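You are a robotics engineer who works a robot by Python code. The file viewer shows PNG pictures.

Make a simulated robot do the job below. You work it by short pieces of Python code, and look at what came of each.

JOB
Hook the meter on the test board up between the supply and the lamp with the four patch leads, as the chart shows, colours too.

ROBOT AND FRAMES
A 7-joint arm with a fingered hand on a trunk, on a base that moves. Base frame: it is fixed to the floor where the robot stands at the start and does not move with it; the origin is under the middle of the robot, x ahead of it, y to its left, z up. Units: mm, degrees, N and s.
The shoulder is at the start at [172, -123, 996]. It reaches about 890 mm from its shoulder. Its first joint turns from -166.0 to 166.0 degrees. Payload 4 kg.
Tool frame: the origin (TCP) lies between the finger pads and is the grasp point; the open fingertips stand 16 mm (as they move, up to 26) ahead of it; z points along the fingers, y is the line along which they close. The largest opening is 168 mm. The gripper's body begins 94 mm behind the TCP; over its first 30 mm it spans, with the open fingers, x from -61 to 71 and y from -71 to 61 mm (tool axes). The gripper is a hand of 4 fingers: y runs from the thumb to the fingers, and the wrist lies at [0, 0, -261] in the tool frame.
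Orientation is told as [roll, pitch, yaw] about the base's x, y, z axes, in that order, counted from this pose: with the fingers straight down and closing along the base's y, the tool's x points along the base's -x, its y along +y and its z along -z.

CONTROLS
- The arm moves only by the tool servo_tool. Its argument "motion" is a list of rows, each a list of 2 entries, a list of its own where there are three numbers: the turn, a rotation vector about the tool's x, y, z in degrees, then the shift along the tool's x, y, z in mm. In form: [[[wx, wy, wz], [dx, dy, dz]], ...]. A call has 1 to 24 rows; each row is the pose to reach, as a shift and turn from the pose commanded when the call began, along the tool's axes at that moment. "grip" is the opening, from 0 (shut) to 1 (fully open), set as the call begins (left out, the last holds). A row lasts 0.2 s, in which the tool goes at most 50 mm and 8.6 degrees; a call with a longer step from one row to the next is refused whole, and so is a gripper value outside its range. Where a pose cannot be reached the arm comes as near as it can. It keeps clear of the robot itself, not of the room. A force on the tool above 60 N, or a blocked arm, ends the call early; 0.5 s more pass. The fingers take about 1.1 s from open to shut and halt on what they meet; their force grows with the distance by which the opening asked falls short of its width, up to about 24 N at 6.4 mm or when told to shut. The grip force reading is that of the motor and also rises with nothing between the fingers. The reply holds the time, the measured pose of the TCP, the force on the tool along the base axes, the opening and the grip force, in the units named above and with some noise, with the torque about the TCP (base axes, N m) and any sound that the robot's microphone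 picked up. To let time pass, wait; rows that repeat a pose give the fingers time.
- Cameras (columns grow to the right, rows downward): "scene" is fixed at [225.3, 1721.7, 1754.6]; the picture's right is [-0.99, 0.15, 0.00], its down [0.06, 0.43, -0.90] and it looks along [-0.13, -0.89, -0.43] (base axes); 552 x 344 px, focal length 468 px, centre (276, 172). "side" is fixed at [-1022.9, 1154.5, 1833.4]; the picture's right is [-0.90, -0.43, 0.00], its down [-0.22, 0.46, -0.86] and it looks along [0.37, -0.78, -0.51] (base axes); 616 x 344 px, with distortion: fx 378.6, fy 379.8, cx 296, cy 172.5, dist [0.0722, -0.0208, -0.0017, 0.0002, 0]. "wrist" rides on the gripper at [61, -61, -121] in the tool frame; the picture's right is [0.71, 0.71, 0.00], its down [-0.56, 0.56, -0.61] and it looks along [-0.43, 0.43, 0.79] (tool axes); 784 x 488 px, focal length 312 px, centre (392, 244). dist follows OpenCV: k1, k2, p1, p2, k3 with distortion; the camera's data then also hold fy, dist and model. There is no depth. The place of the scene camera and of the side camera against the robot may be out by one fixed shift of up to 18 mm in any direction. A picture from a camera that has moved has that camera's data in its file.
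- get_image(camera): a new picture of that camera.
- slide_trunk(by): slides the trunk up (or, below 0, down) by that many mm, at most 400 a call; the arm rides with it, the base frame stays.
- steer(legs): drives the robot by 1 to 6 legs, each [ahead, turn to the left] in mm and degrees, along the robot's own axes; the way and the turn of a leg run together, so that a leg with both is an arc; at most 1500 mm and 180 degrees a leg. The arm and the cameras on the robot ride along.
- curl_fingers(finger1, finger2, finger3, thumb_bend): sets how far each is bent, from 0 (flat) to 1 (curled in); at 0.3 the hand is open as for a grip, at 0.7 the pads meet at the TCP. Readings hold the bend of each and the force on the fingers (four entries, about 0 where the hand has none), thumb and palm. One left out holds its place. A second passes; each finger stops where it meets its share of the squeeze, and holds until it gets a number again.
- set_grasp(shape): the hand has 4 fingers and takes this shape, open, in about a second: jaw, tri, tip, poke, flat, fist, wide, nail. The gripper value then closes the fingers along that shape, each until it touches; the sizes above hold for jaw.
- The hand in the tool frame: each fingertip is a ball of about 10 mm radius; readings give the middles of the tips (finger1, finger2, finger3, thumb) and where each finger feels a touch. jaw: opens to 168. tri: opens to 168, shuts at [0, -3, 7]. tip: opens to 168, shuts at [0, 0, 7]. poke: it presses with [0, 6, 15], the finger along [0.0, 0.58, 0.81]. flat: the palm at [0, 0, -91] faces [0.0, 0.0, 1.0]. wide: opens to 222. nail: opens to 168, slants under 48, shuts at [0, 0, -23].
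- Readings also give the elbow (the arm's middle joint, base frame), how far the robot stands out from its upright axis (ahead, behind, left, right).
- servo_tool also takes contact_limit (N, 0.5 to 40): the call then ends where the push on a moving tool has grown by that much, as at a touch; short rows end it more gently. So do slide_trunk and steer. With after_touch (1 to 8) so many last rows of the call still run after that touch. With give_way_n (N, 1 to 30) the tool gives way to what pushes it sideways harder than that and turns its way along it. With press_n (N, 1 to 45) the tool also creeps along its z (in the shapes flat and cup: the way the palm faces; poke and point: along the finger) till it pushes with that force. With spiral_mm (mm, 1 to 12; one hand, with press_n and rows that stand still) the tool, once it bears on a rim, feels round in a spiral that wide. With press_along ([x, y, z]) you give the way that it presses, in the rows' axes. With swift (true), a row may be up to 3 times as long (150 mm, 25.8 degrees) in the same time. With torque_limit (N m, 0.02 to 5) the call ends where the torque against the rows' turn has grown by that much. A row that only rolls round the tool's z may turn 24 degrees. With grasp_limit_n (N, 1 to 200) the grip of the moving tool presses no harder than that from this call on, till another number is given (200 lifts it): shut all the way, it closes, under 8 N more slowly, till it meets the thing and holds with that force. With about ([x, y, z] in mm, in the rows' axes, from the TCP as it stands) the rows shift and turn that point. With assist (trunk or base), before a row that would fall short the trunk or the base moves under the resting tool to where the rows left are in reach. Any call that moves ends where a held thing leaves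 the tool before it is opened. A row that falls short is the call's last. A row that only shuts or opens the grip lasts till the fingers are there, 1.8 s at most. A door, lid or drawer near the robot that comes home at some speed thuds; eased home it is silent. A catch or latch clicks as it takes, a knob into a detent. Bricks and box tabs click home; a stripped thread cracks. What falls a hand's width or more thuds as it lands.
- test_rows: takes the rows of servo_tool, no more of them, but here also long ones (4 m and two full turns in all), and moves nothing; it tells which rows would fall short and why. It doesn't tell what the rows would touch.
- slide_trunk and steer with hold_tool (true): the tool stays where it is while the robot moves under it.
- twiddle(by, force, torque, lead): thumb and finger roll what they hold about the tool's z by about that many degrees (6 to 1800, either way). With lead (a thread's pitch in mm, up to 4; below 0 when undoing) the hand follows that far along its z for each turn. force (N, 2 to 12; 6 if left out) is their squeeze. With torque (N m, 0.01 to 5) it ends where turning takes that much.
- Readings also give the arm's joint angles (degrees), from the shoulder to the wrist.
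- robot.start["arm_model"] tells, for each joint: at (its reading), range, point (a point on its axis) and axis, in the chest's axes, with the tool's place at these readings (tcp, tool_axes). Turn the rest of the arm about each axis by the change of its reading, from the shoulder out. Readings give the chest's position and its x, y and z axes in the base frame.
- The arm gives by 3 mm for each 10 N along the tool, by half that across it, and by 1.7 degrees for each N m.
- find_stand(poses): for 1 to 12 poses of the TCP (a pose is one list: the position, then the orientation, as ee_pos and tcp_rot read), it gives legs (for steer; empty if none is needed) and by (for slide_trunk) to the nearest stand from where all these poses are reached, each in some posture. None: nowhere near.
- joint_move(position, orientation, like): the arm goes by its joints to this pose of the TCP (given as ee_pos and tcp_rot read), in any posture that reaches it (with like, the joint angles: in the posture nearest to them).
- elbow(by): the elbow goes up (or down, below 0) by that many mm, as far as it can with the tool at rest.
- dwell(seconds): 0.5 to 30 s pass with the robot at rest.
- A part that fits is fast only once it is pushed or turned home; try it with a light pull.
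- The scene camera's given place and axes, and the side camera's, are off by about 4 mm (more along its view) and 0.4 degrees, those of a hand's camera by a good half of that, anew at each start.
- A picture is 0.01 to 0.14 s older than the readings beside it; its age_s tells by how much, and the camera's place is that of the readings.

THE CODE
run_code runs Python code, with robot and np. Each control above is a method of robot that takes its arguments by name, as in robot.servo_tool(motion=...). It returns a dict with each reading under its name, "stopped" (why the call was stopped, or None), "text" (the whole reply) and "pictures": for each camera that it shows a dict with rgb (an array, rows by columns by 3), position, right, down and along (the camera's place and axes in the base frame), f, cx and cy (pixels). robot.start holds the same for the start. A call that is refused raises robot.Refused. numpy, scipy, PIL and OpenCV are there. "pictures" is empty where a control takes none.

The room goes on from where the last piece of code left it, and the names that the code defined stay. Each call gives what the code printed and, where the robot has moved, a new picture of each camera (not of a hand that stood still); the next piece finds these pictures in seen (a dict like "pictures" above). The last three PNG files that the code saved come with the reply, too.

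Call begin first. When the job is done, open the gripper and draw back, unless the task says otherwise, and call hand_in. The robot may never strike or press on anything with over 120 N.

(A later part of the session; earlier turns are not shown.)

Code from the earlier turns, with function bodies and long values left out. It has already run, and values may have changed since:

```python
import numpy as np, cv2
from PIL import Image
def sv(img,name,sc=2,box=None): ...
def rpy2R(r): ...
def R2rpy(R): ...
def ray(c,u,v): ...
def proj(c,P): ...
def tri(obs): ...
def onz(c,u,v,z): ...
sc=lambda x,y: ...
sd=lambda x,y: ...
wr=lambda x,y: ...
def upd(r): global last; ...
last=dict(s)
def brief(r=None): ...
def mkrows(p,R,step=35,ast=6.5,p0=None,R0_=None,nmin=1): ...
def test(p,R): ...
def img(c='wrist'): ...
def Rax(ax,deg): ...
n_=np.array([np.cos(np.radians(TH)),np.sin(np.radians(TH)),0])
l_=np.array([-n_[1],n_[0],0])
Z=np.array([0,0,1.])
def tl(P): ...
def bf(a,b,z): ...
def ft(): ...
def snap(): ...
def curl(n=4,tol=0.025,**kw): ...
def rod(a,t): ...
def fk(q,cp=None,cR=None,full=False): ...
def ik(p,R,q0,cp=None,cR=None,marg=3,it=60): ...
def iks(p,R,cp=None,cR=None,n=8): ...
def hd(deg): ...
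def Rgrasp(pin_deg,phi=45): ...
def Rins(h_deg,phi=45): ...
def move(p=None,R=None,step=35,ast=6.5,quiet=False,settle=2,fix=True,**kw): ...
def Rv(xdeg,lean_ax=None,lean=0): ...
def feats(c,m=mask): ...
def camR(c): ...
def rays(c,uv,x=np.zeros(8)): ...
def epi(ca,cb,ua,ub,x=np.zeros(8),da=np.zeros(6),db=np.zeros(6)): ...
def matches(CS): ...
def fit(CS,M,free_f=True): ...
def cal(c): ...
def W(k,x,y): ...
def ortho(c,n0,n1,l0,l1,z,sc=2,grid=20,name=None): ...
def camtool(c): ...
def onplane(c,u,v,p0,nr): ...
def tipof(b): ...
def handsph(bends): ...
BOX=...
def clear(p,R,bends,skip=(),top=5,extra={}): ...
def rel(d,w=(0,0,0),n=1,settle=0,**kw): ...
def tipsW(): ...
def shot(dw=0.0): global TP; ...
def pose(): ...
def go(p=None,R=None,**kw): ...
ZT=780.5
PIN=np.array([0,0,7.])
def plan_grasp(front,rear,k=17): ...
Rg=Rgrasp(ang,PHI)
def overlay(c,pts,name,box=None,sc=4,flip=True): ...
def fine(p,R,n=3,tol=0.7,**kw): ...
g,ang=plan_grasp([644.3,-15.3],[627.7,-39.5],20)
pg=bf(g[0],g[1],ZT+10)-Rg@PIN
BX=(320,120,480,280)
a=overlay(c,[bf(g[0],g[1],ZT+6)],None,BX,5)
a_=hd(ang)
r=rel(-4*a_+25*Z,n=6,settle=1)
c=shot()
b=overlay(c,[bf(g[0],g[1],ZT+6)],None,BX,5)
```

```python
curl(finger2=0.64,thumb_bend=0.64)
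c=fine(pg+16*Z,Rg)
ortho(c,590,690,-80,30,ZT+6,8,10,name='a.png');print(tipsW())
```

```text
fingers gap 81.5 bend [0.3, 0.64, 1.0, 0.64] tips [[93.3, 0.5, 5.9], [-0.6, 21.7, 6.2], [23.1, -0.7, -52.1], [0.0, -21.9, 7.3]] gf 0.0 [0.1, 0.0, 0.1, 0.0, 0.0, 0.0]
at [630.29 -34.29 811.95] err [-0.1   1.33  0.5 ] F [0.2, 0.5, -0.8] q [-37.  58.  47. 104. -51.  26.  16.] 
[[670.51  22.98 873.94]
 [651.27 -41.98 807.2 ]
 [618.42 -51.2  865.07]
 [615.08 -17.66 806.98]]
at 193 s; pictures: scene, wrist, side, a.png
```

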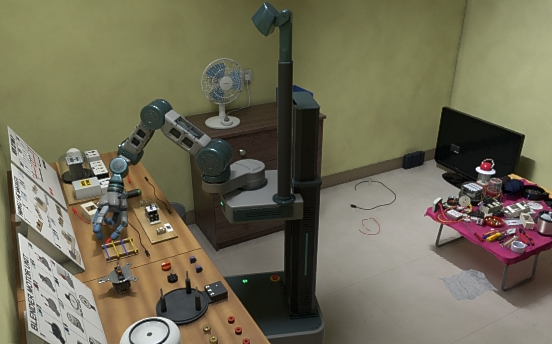

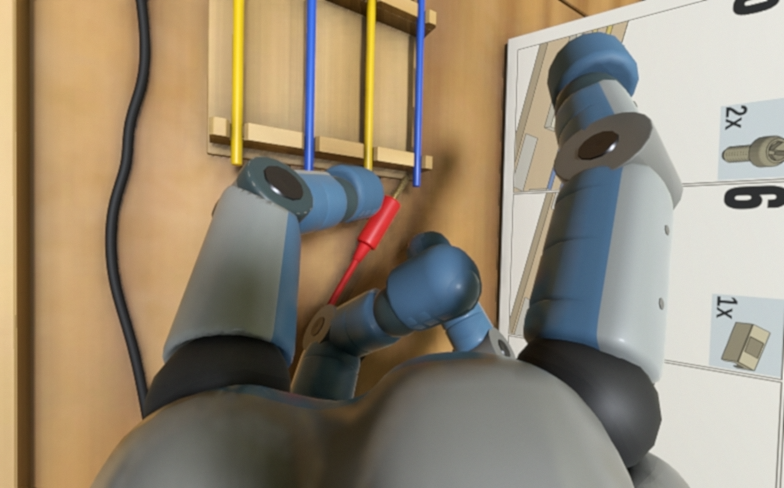

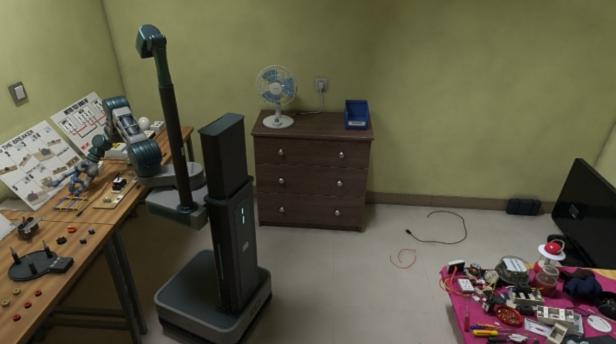

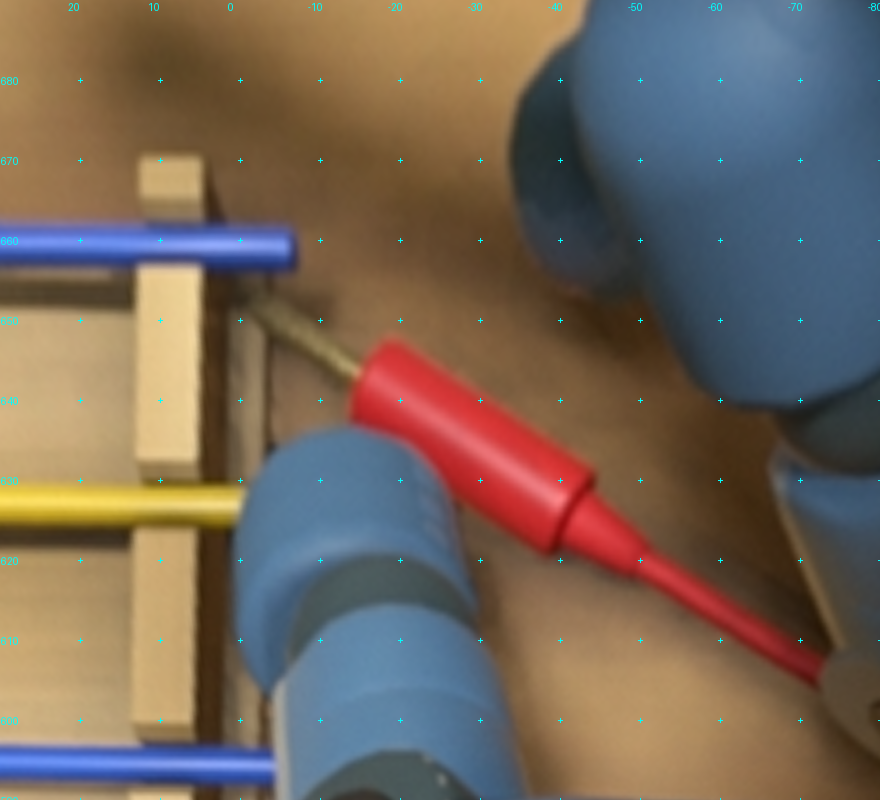

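```python
import re
def st():
    t=re.search(r'touch: (.*)',last['text']);print('tips',last['fingertips'][1],last['fingertips'][3],'ff',last['finger forces'],'gf',last['gripper_force'],'F',last.get('mean force',last['wrist_force']),'touch',t.group(1) if t else '')
g,ang=plan_grasp([643.5,-16.5],[626.3,-41.3],17);pg=bf(g[0],g[1],ZT+10)-Rg@PIN
curl(finger2=0.655,thumb_bend=0.655)
c=fine(pg+14*Z,Rg,contact_limit=4)
r=rel(-20*Z,n=20,contact_limit=3);c=shot(0.5);print(tipsW()[[1,3]]);st()
r=rel(-1.5*Z,n=2,settle=2);c=shot();print(tipsW()[[1,3]]);st()
ims=[overlay(c,[bf(g[0],g[1],ZT+6)],None,BX,4)]
for b in (0.67,0.68,0.69):
    upd(robot.curl_fingers(finger2=b,thumb_bend=b));c=shot();print(b,tipsW()[[1,3],2]);st();ims.append(overlay(c,[bf(g[0],g[1],ZT+6)],None,BX,4))
Image.fromarray(np.vstack([np.hstack(ims[:2]),np.hstack(ims[2:])])).save('a.png')
```

```text
fingers gap 81.0 bend [0.3, 0.65, 1.0, 0.65] tips [[93.3, 0.5, 5.9], [0.3, 19.8, 7.4], [23.1, -0.7, -52.1], [-0.1, -20.0, 6.8]] gf 0.1 [0.0, 0.0, 0.1, 0.1, 0.0, 0.1]
at [631.31 -34.22 808.98] err [ 0.33  0.41 -0.47] F [-0.4, 0.5, -0.5] q [-37.  59.  47. 105. -50.  25.  15.] 
[[649.46 -42.64 791.5 ]
 [617.39 -20.27 791.1 ]]
tips [-0.1, 20.5, 5.3] [-0.1, -18.6, 5.9] ff [0.0, 0.5, 0.0, 0.0, 0.0, 0.2] gf 0.1 F [-0.24, -0.58, 1.17] touch [-, [-4.9, 21.0, 17.8], -, -]
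[[650.24 -43.51 791.68]
 [617.29 -20.65 790.28]]
tips [0.1, 21.3, 5.5] [-0.6, -18.8, 6.7] ff [0.0, 0.2, 0.1, 0.0, 4.6, 0.1] gf 2.9 F [-0.49, -0.89, 6.41] touch [-, -, -, [-6.3, -20.2, 16.0]]
0.67 [790.48 791.05]
tips [-0.4, 15.6, 6.1] [0.2, -20.7, 5.8] ff [0.0, 2.5, 0.1, 0.0, 3.7, 0.0] gf 2.5 F [-1.17, 0.21, 6.38] touch [-, [-6.0, 16.0, 17.2], -, [-5.9, -22.5, 17.2]]
0.68 [790.72 790.82]
tips [0.3, 14.7, 6.2] [0.0, -18.2, 5.8] ff [0.0, 1.8, 0.0, 0.1, 4.8, 0.0] gf 2.8 F [-1.46, -0.23, 7.84] touch [-, [-5.9, 15.5, 17.1], -, [-5.9, -19.3, 16.0]]
0.69 [792.2  791.95]
tips [1.1, 11.6, 6.4] [0.1, -13.0, 5.7] ff [0.0, 5.4, 0.1, 0.1, 3.6, 0.0] gf 4.6 F [-0.66, -0.34, 8.01] touch [-, [-5.9, 10.0, 14.0], -, [-3.3, -7.0, 8.7]]
at 206 s; pictures: scene, wrist, side, a.png
```

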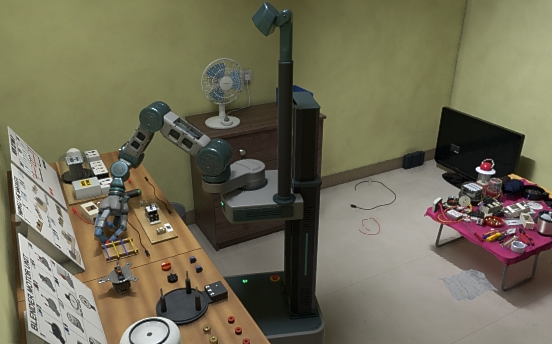

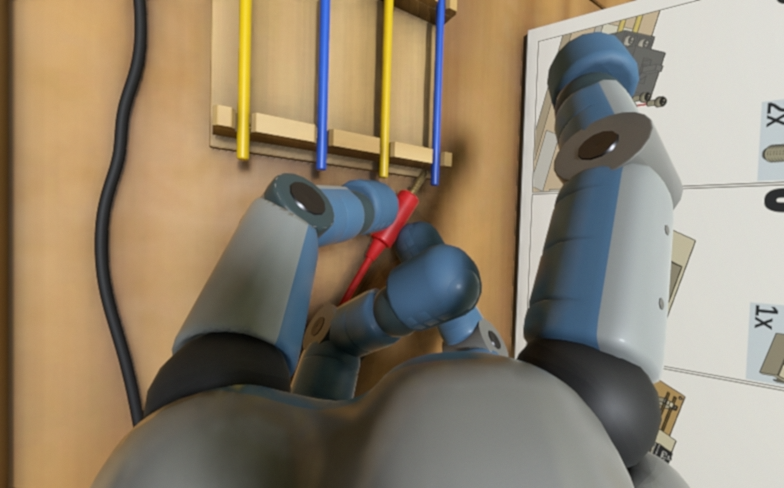

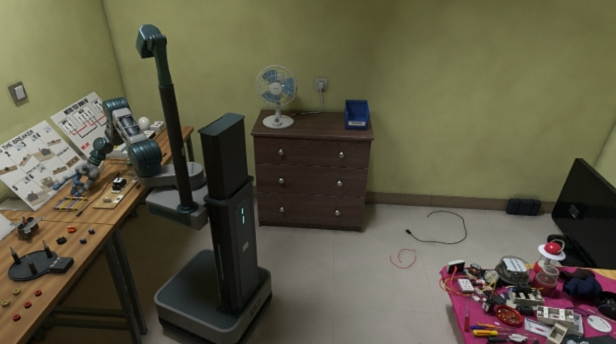

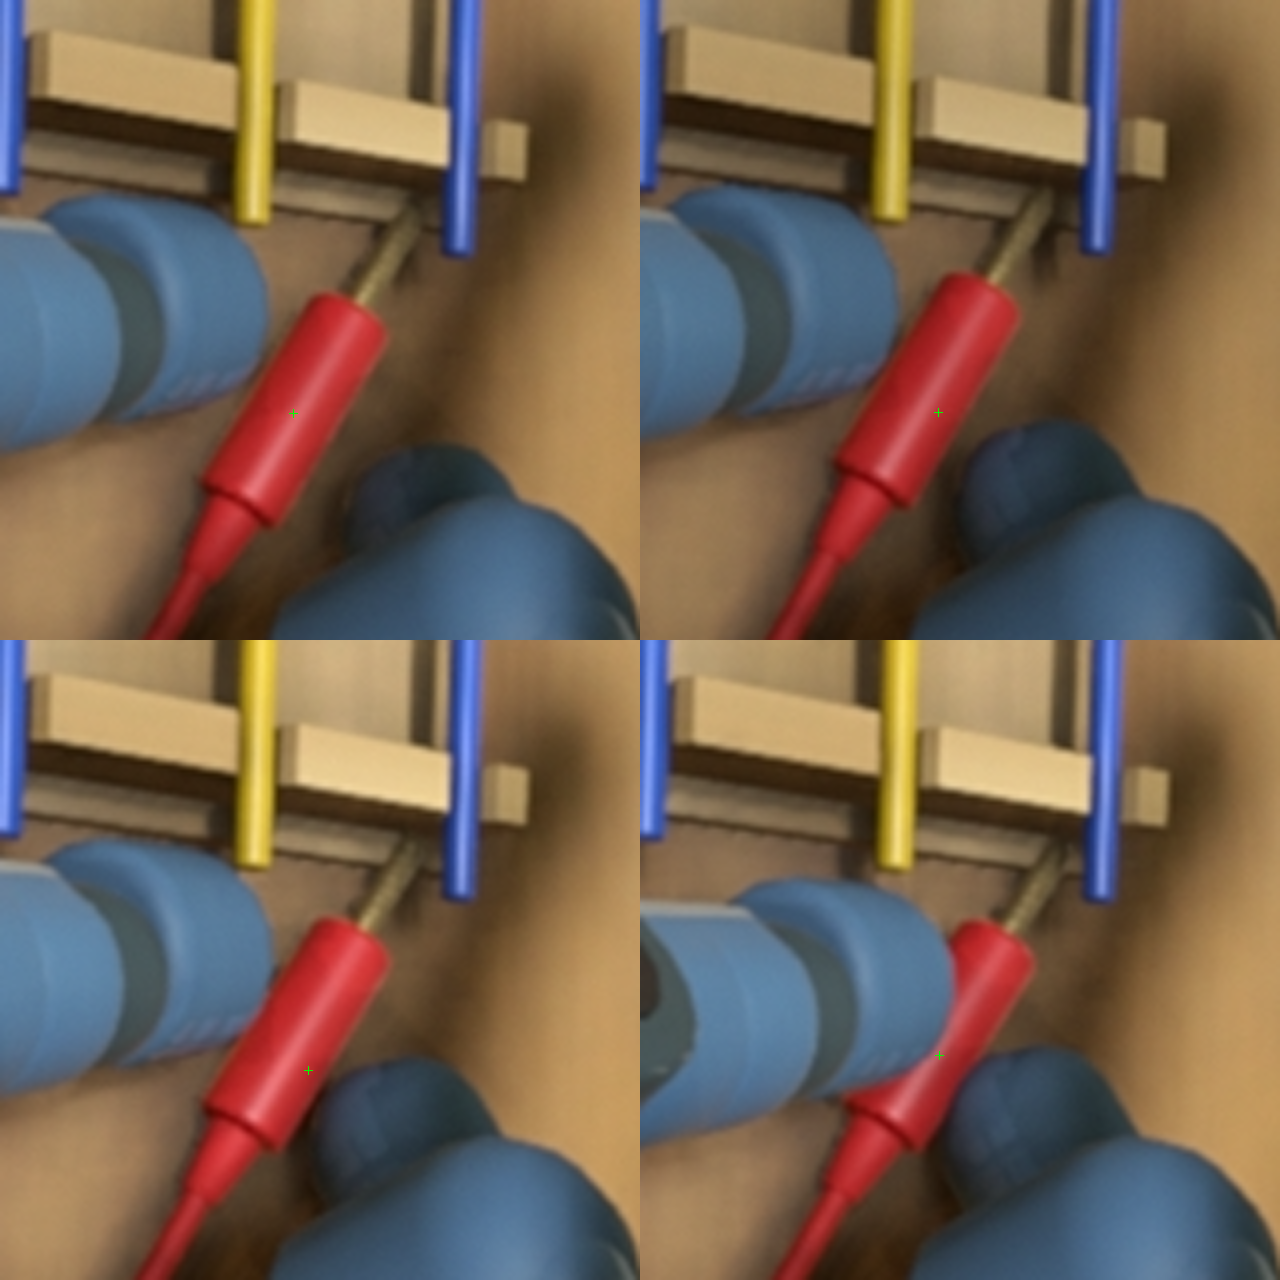

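```python
ims=[]
def look(box=BX,sc=4):
    c=shot();st();ims.append(overlay(c,[c['tp']],None,box,sc));return c
upd(robot.curl_fingers(finger2=0.70,thumb_bend=0.70));c=look();print(tipsW()[[1,3],2])
r=rel(4*Z,n=4,settle=2);c=look();print(tipsW()[[1,3],2])
r=rel(3*Z-6*a_,n=4,settle=2);c=look();print(tipsW()[[1,3],2])
r=rel(20*Z-4*a_,n=5,settle=2);c=look();print(tipsW()[[1,3],2])
def sheet(name='a.png',k=2):
    L=ims+[np.zeros_like(ims[0])]*(-len(ims)%k)
    Image.fromarray(np.vstack([np.hstack(L[i:i+k]) for i in range(0,len(L),k)])).save(name)
sheet()
```

```text
tips [0.5, 15.5, 7.3] [-0.3, -8.7, 7.4] ff [0.0, 6.6, 0.1, 0.0, 10.5, 0.0] gf 8.5 F [-1.61, -0.89, 9.24] touch [-, [-2.9, 9.7, 11.6], -, [-3.1, -4.7, 12.2]]
[793.07 792.44]
tips [-0.2, 12.9, 7.9] [-0.5, -11.4, 7.1] ff [0.0, 1.6, 0.0, 0.0, 1.3, 0.1] gf 1.2 F [-0.48, -0.21, 4.33] touch [-, [-4.3, 6.5, 12.5], -, [-3.8, -5.0, 11.1]]
[792.32 792.7 ]
tips [-0.1, 11.1, 7.7] [0.1, -14.1, 7.7] ff [0.0, 0.0, 0.0, 0.0, 0.1, 0.0] gf 0.1 F [-0.61, -0.09, 3.32] touch 
[796.27 796.41]
tips [-0.2, 9.6, 7.1] [0.0, -10.4, 7.1] ff [0.1, 0.0, 0.0, 0.1, 0.0, 0.0] gf 0.0 F [-0.32, 0.35, 0.13] touch 
[816.89 817.04]
at 213 s; pictures: scene, wrist, side, a.png
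```

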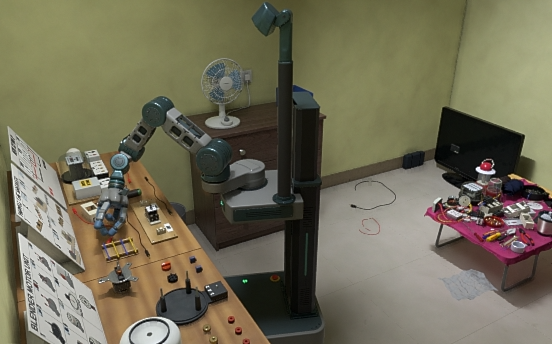

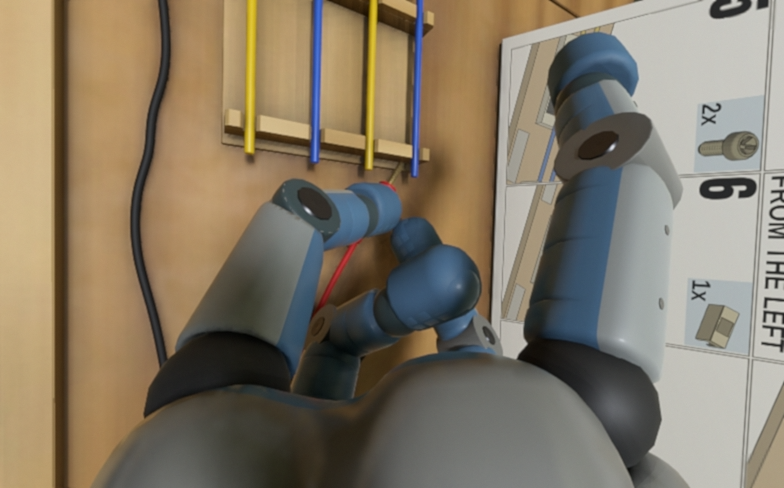

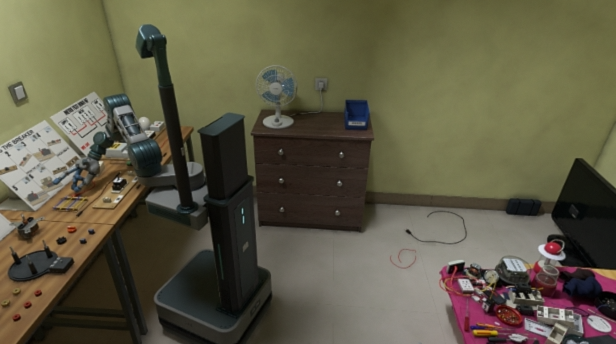

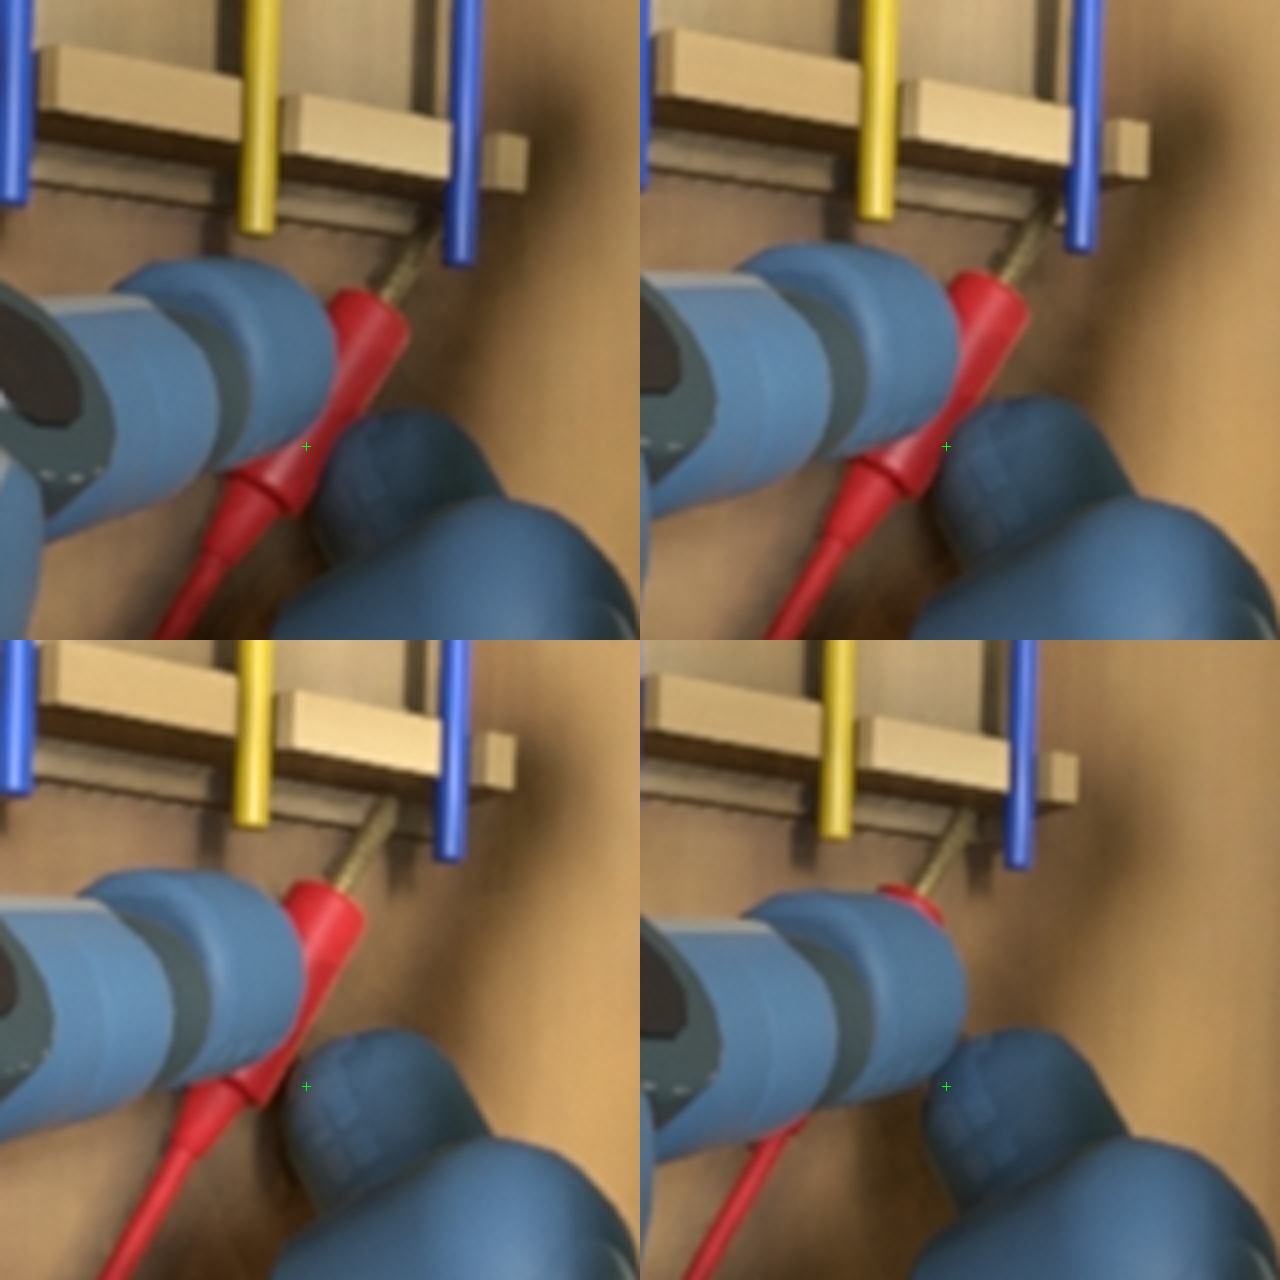

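```python
curl(finger2=0.655,thumb_bend=0.655)
c=fine(pg+14*Z,Rg,contact_limit=4)
ims=[]
r=rel(-20*Z,n=20,contact_limit=3);c=shot(0.5);print(tipsW()[[1,3]]);st()
r=rel(-1.0*Z,n=2,settle=2);c=look()
for b in (0.69,0.75):
    upd(robot.curl_fingers(finger2=b,thumb_bend=b));c=look();print(b,tipsW()[[1,3],2])
r=rel(5*Z,n=4,settle=2);upd(robot.dwell(seconds=0.5));c=look();print(tipsW()[[1,3],2])
r=rel(3*Z-6*a_,n=4,settle=2);upd(robot.dwell(seconds=0.5));c=look();print(tipsW()[[1,3],2])
r=rel(20*Z-4*a_,n=5,settle=2);c=look();print(tipsW()[[1,3],2])
sheet(k=3)
```

```text
fingers gap 81.1 bend [0.3, 0.65, 1.0, 0.65] tips [[93.3, 0.5, 5.9], [-0.1, 20.1, 6.6], [23.1, -0.7, -52.1], [-0.1, -19.4, 7.1]] gf 0.1 [0.0, 0.0, 0.1, 0.0, 0.0, 0.1]
at [633.33 -32.12 809.83] err [2.36 2.51 0.38] F [0.6, -0.1, -0.3] q [-36.  58.  47. 105. -51.  25.  16.] 
[[651.39 -41.07 791.19]
 [618.54 -18.96 791.2 ]]
tips [0.1, 20.2, 7.3] [-0.1, -19.4, 7.1] ff [0.0, 1.0, 0.0, 0.0, 0.1, 0.0] gf 0.4 F [0.25, -0.04, 0.47] touch [-, [-6.5, 19.3, 18.0], -, -]
tips [0.1, 20.2, 7.3] [-0.1, -19.4, 7.1] ff [0.0, 0.1, 0.0, 0.0, 4.2, 0.0] gf 2.3 F [-0.23, -0.68, 3.63] touch [-, -, -, [-5.3, -19.5, 17.8]]
tips [-0.2, 7.6, 4.6] [1.0, -16.9, 4.5] ff [0.0, 3.2, 0.0, 0.0, 2.5, 0.0] gf 3.6 F [-0.76, 0.01, 4.92] touch [-, [-2.8, 2.6, 8.7], -, [-1.1, -10.5, 7.2]]
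0.69 [792.2  793.12]
tips [0.6, 10.1, 5.9] [0.5, -11.5, 8.2] ff [0.1, 10.3, 0.0, 0.0, 14.5, 0.0] gf 12.7 F [-2.61, -0.1, 5.3] touch [-, [-2.1, 4.9, 7.5], -, [-1.6, -4.6, 9.3]]
0.75 [792.64 791.01]
tips [0.2, 8.0, 4.2] [0.5, -4.0, 4.8] ff [0.0, 8.5, 0.0, 0.1, 10.1, 0.0] gf 9.4 F [-1.3, 0.13, 3.58] touch [-, [-3.0, 6.3, 11.6], -, [-4.5, 0.3, 9.9]]
[797.81 797.62]
tips [-0.1, 7.8, 5.3] [0.5, -4.0, 4.8] ff [0.0, 8.5, 0.0, 0.0, 0.1, 0.1] gf 4.6 F [-0.64, -1.03, 1.43] touch [-, [-3.5, 6.1, 12.5], -, -]
[798.9  799.68]
tips [-0.1, 7.8, 5.3] [0.5, -4.0, 4.8] ff [0.1, 0.0, 0.0, 0.0, 0.0, 0.0] gf 0.0 F [-0.1, 0.24, -0.4] touch 
[816.65 817.43]
at 231 s; pictures: scene, wrist, side, a.png
```

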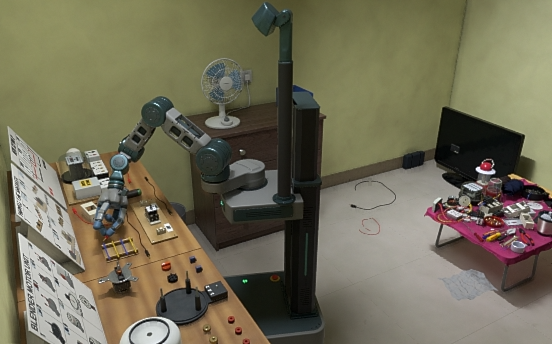

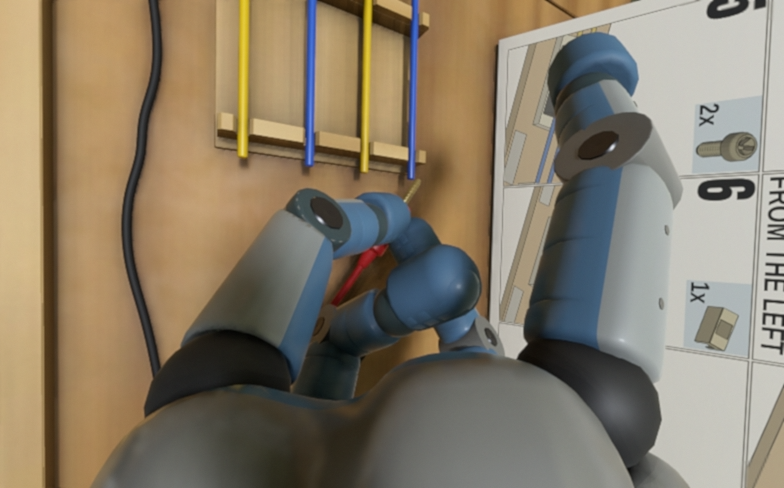

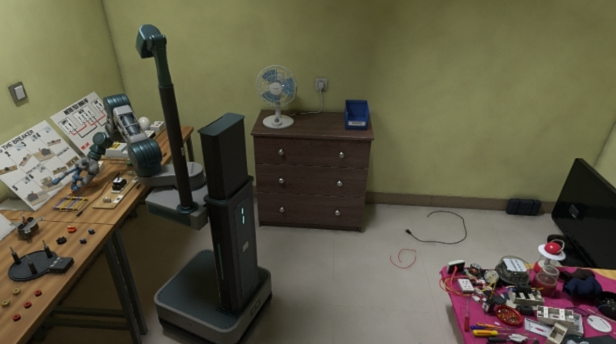

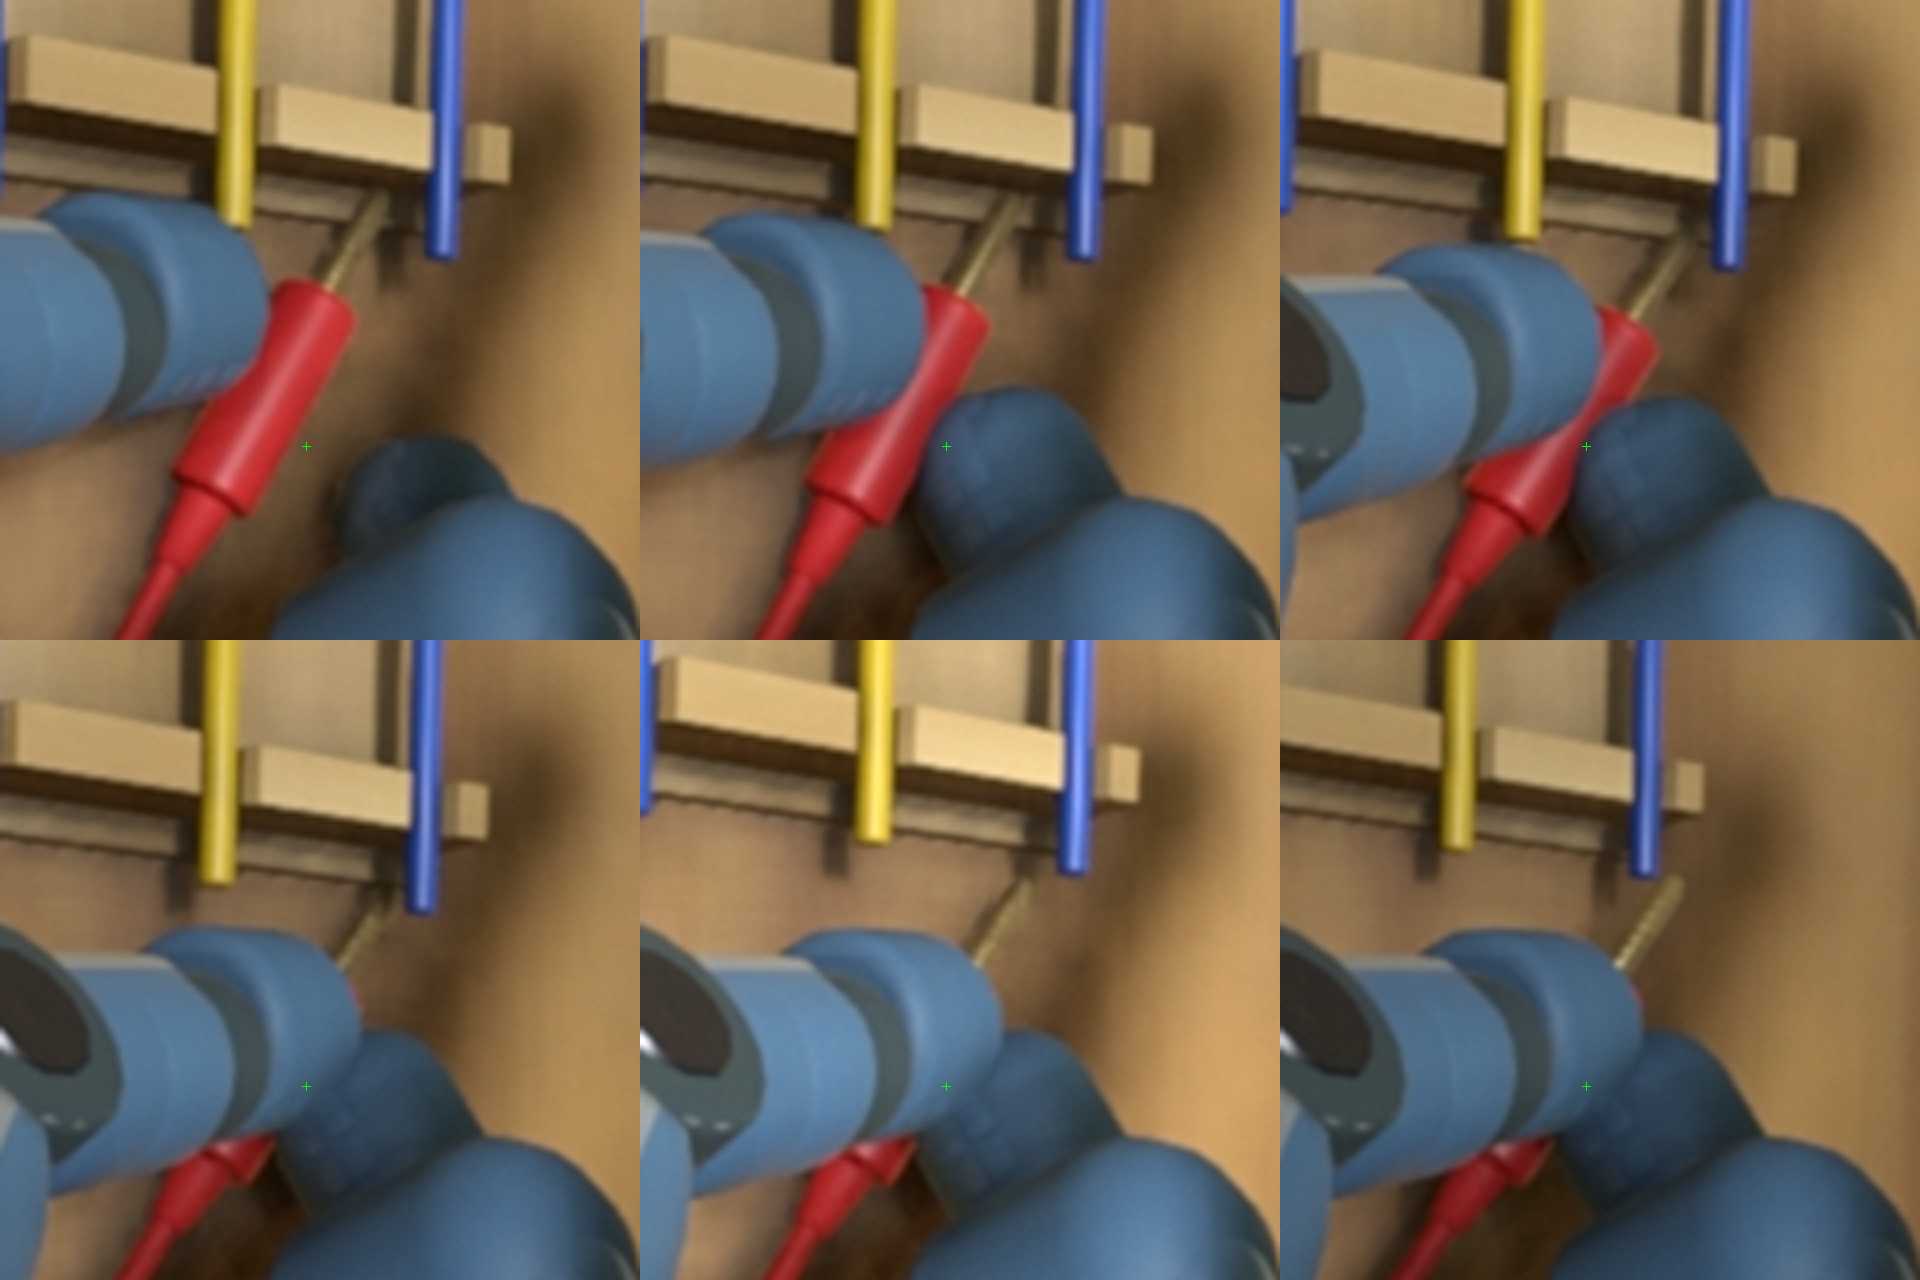

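```python
ims=[]
r=rel(20*Z+10*n_-10*l_,n=5,settle=2);c=look();print(last['text'])
r=rel(20*Z+10*n_-10*l_,n=5,settle=2);c=look()
sheet()
sv(img('scene')['rgb'],'b.png',8,(60,170,170,260))
```

```text
tips [0.1, 6.8, 3.7] [-0.4, -2.8, 5.0] ff [0.0, 0.0, 0.0, 0.1, 0.0, 0.0] gf 0.1 F [0.04, -0.26, 0.43] touch 
clock: 232.0
ee_pos: [612.1, 180.6, 842.1]
tcp_rot: [0.0, 45.0, -103.4]
wrist_force: [0.8, -0.2, -0.7]
mean force: [0.04, -0.26, 0.43]
ft_torque: [0.0, -0.02, 0.0]
finger_gap: 79.1
gripper_force: 0.1
shape: fingers
bend: [0.3, 0.71, 1.0, 0.7]
finger forces: [0.0, 0.0, 0.0, 0.1, 0.0, 0.0]
fingertips: [[93.3, 0.5, 5.9], [0.1, 6.8, 3.7], [23.1, -0.7, -52.1], [-0.4, -2.8, 5.0]]
joint angles: [-33.3, 55.9, 43.2, 103.5, -52.9, 28.9, 19.5]
elbow: [387.9, 14.4, 1224.6]
joints allow a turn about the tool's z of: [150.0, -230.0]
trunk travel left (down, up): [-539.0, 51.0]
robot x, y, heading: [-0.3, -1.6, 0.1]
stands out: [668.0, 255.0, 267.0, 267.0]
chest position: [-0.3, 0.4, 1054.7]
chest axes: [[1.0, 0.0, 0.0], [0.0, 1.0, -0.0001], [0.0, 0.0001, 1.0]]
tips [0.1, 6.8, 3.7] [-0.4, -2.8, 5.0] ff [0.0, 0.0, 0.0, 0.0, 0.0, 0.0] gf 0.0 F [-0.19, 0.56, 0.28] touch
at 234 s; pictures: scene, wrist, side, a.png, b.png
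```

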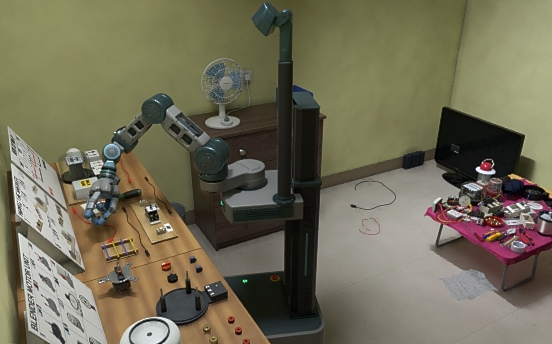

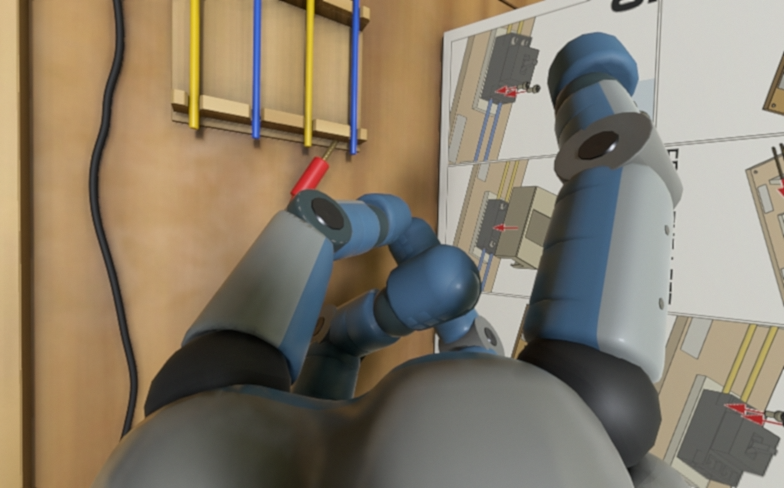

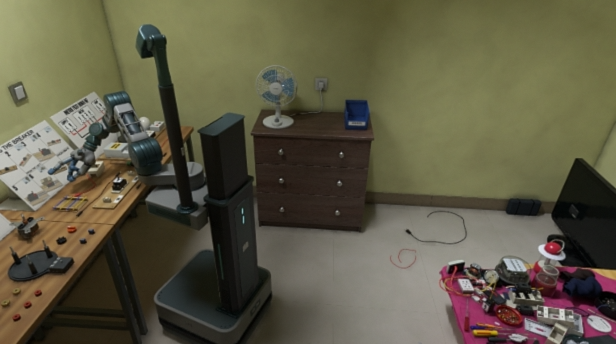

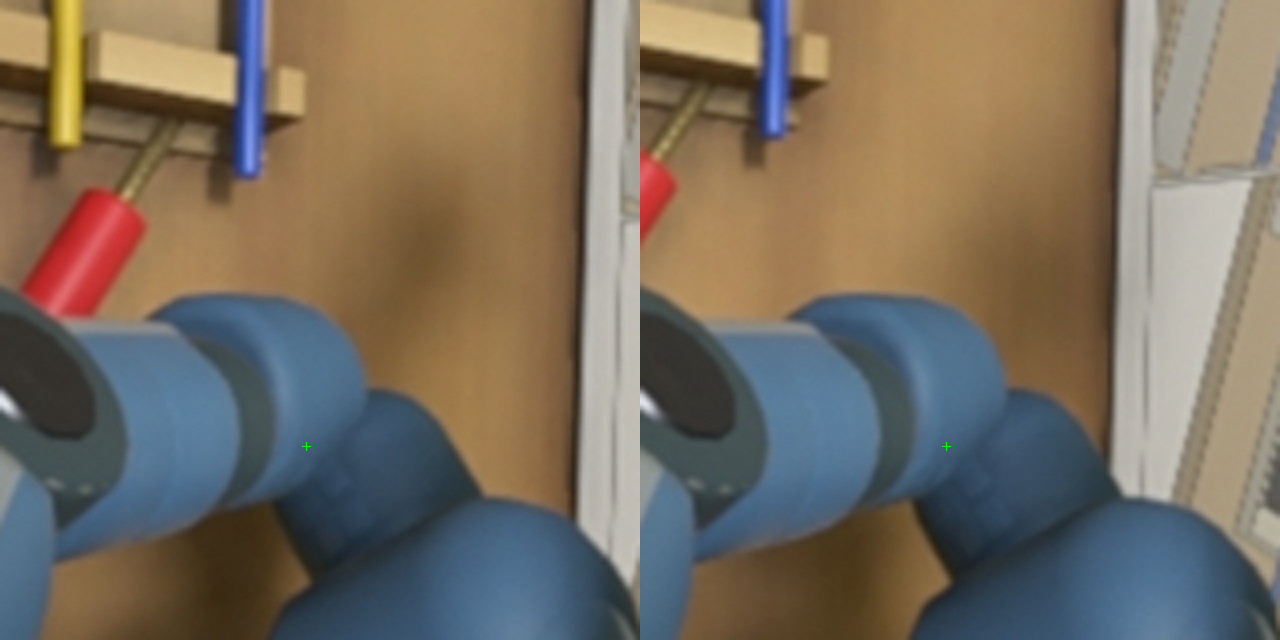

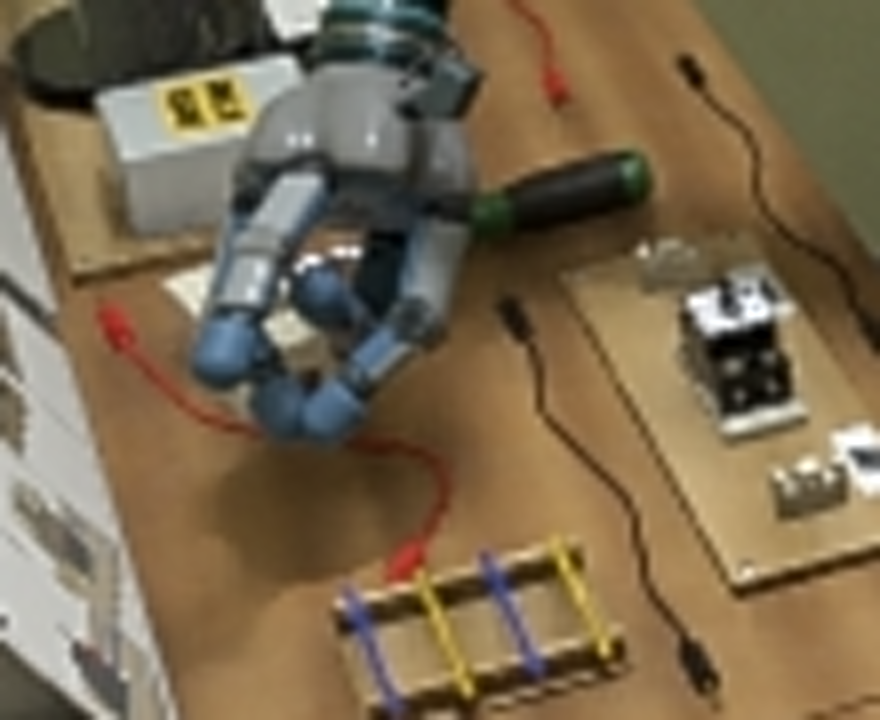

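```python
curl(finger2=0.64,thumb_bend=0.64)
c=fine(pg+22*Z-5*a_,Rg)
ortho(c,590,690,-80,30,ZT+6,8,10,name='a.png');print(tipsW())
```

```text
fingers gap 81.5 bend [0.3, 0.64, 1.0, 0.64] tips [[93.3, 0.5, 5.9], [0.2, 20.8, 7.0], [23.1, -0.7, -52.1], [0.0, -21.6, 6.7]] gf 0.1 [0.0, 0.0, 0.0, 0.0, 0.0, 0.0]
at [628.45 -39.07 818.99] err [ 0.31 -0.31  1.54] F [0.9, -0.8, 0.0] q [-34.  56.  45. 106. -51.  25.  16.] 
[[668.44  18.46 880.89]
 [649.13 -47.61 814.23]
 [616.33 -55.71 872.13]
 [613.29 -22.96 814.29]]
at 237 s; pictures: scene, wrist, side, a.png
```

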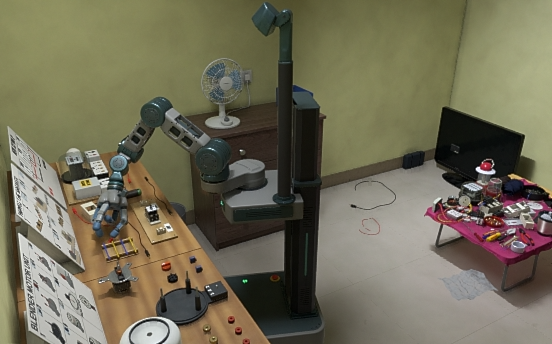

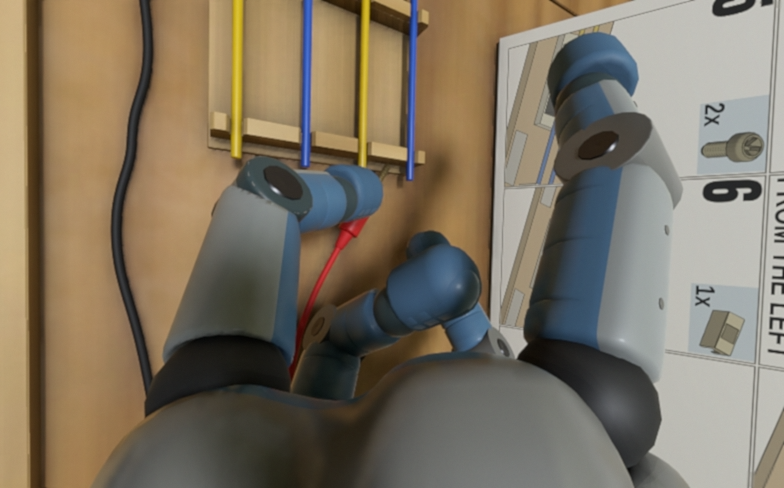

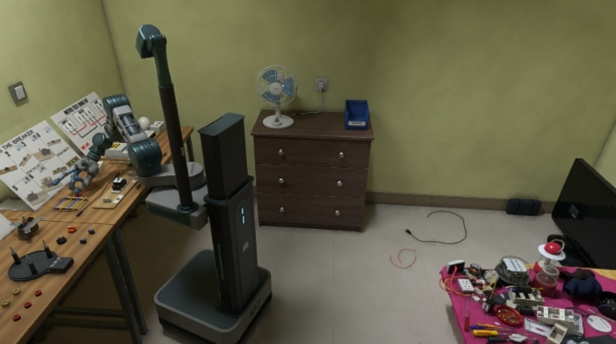

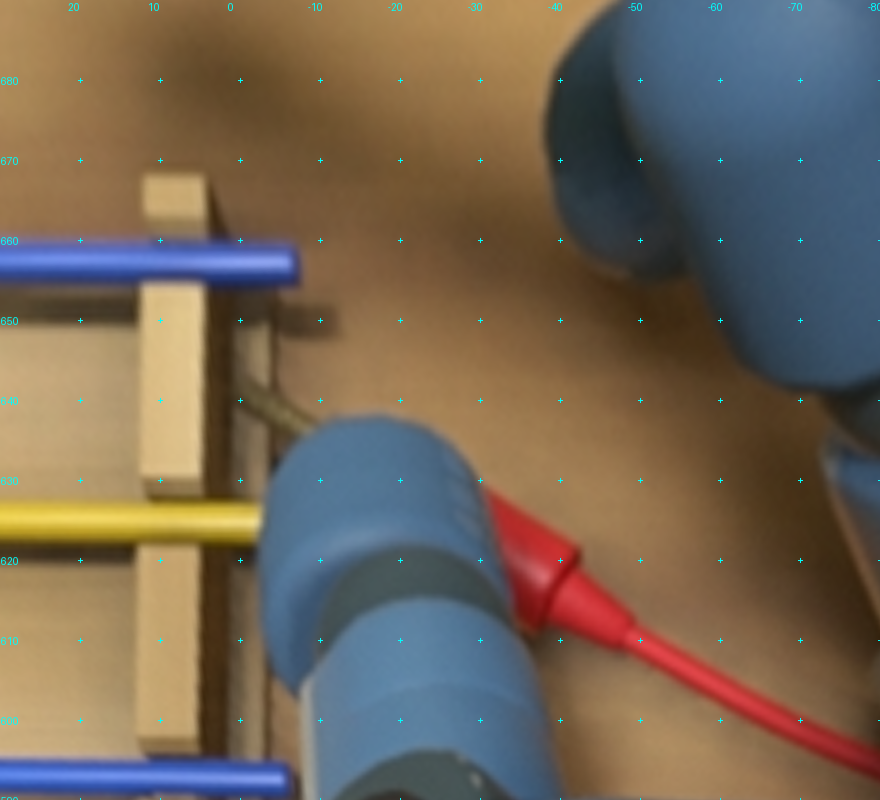

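```python
g,ang=plan_grasp([632.5,-14.1],[616.5,-39.5],19);pg=bf(g[0],g[1],ZT+10)-Rg@PIN;a_=hd(ang)
curl(finger2=0.655,thumb_bend=0.655)
c=fine(pg+14*Z,Rg,contact_limit=4,grasp_limit_n=5)
ims=[]
r=rel(-20*Z,n=20,contact_limit=3);c=shot(0.5);print(tipsW()[[1,3]]);st()
r=rel(-0.5*Z,n=2,settle=2);c=look()
for b in (0.69,0.72):
    upd(robot.curl_fingers(finger2=b,thumb_bend=b));c=look();print(b,tipsW()[[1,3],2])
r=rel(5*Z,n=2,settle=2);upd(robot.dwell(seconds=0.5));c=look();print(tipsW()[[1,3],2])
r=rel(1*Z-20*a_,n=4,settle=2);upd(robot.dwell(seconds=0.5));c=look();print(tipsW()[[1,3],2])
r=rel(12*Z-15*a_,n=5,settle=2);c=look();print(tipsW()[[1,3],2])
sheet(k=3)
```

```text
fingers gap 81.2 bend [0.3, 0.65, 1.0, 0.65] tips [[93.3, 0.5, 5.9], [-0.2, 20.7, 7.1], [23.1, -0.7, -52.1], [0.1, -20.2, 7.1]] gf 0.0 [0.1, 0.1, 0.1, 0.1, 0.0, 0.0]
at [619.01 -35.46 808.34] err [-0.57 -1.18 -1.11] F [0.8, 0.7, -0.1] q [-35.  57.  46. 108. -50.  24.  13.] 
[[638.87 -41.69 790.78]
 [604.46 -18.31 790.65]]
tips [-0.2, 20.7, 7.1] [-0.1, -20.9, 7.4] ff [0.1, 0.4, 0.0, 0.1, 0.5, 0.1] gf 0.3 F [0.18, 0.1, 0.7] touch [-, -, -, [-5.3, -22.1, 18.2]]
tips [0.1, 20.4, 7.2] [-0.3, -19.6, 7.1] ff [0.0, 0.9, 0.0, 0.1, 2.5, 0.0] gf 1.9 F [0.14, -0.7, 2.86] touch [-, [-6.0, 21.0, 18.0], -, [-6.3, -20.9, 17.5]]
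tips [0.0, 19.3, 8.0] [0.1, -16.3, 6.8] ff [0.0, 0.1, 0.0, 0.0, 4.1, 0.0] gf 2.7 F [-0.99, -0.42, 3.64] touch [-, -, -, [-5.9, -15.4, 18.1]]
0.69 [790.12 791.16]
tips [0.4, 15.9, 7.0] [-0.3, -11.9, 7.5] ff [0.1, 0.5, 0.0, 0.1, 5.8, 0.1] gf 3.1 F [-1.83, 0.04, 5.09] touch [-, [-2.5, 7.9, 10.6], -, [-5.1, -12.1, 17.4]]
0.72 [791.32 790.58]
tips [0.4, 13.9, 7.2] [-1.1, -10.9, 6.6] ff [0.1, 0.1, 0.0, 0.0, 0.0, 0.0] gf 0.0 F [-0.05, 0.48, 0.01] touch 
[796.91 796.23]
tips [0.4, 13.9, 7.2] [-1.1, -10.9, 6.6] ff [0.0, 0.0, 0.0, 0.1, 0.0, 0.1] gf 0.1 F [-0.27, 0.01, -0.3] touch 
[795.95 795.34]
tips [0.4, 13.9, 7.2] [-1.1, -10.9, 6.6] ff [0.0, 0.0, 0.0, 0.0, 0.0, 0.0] gf 0.0 F [-0.43, -0.11, 0.02] touch 
[809.15 808.48]
at 253 s; pictures: scene, wrist, side, a.png
```

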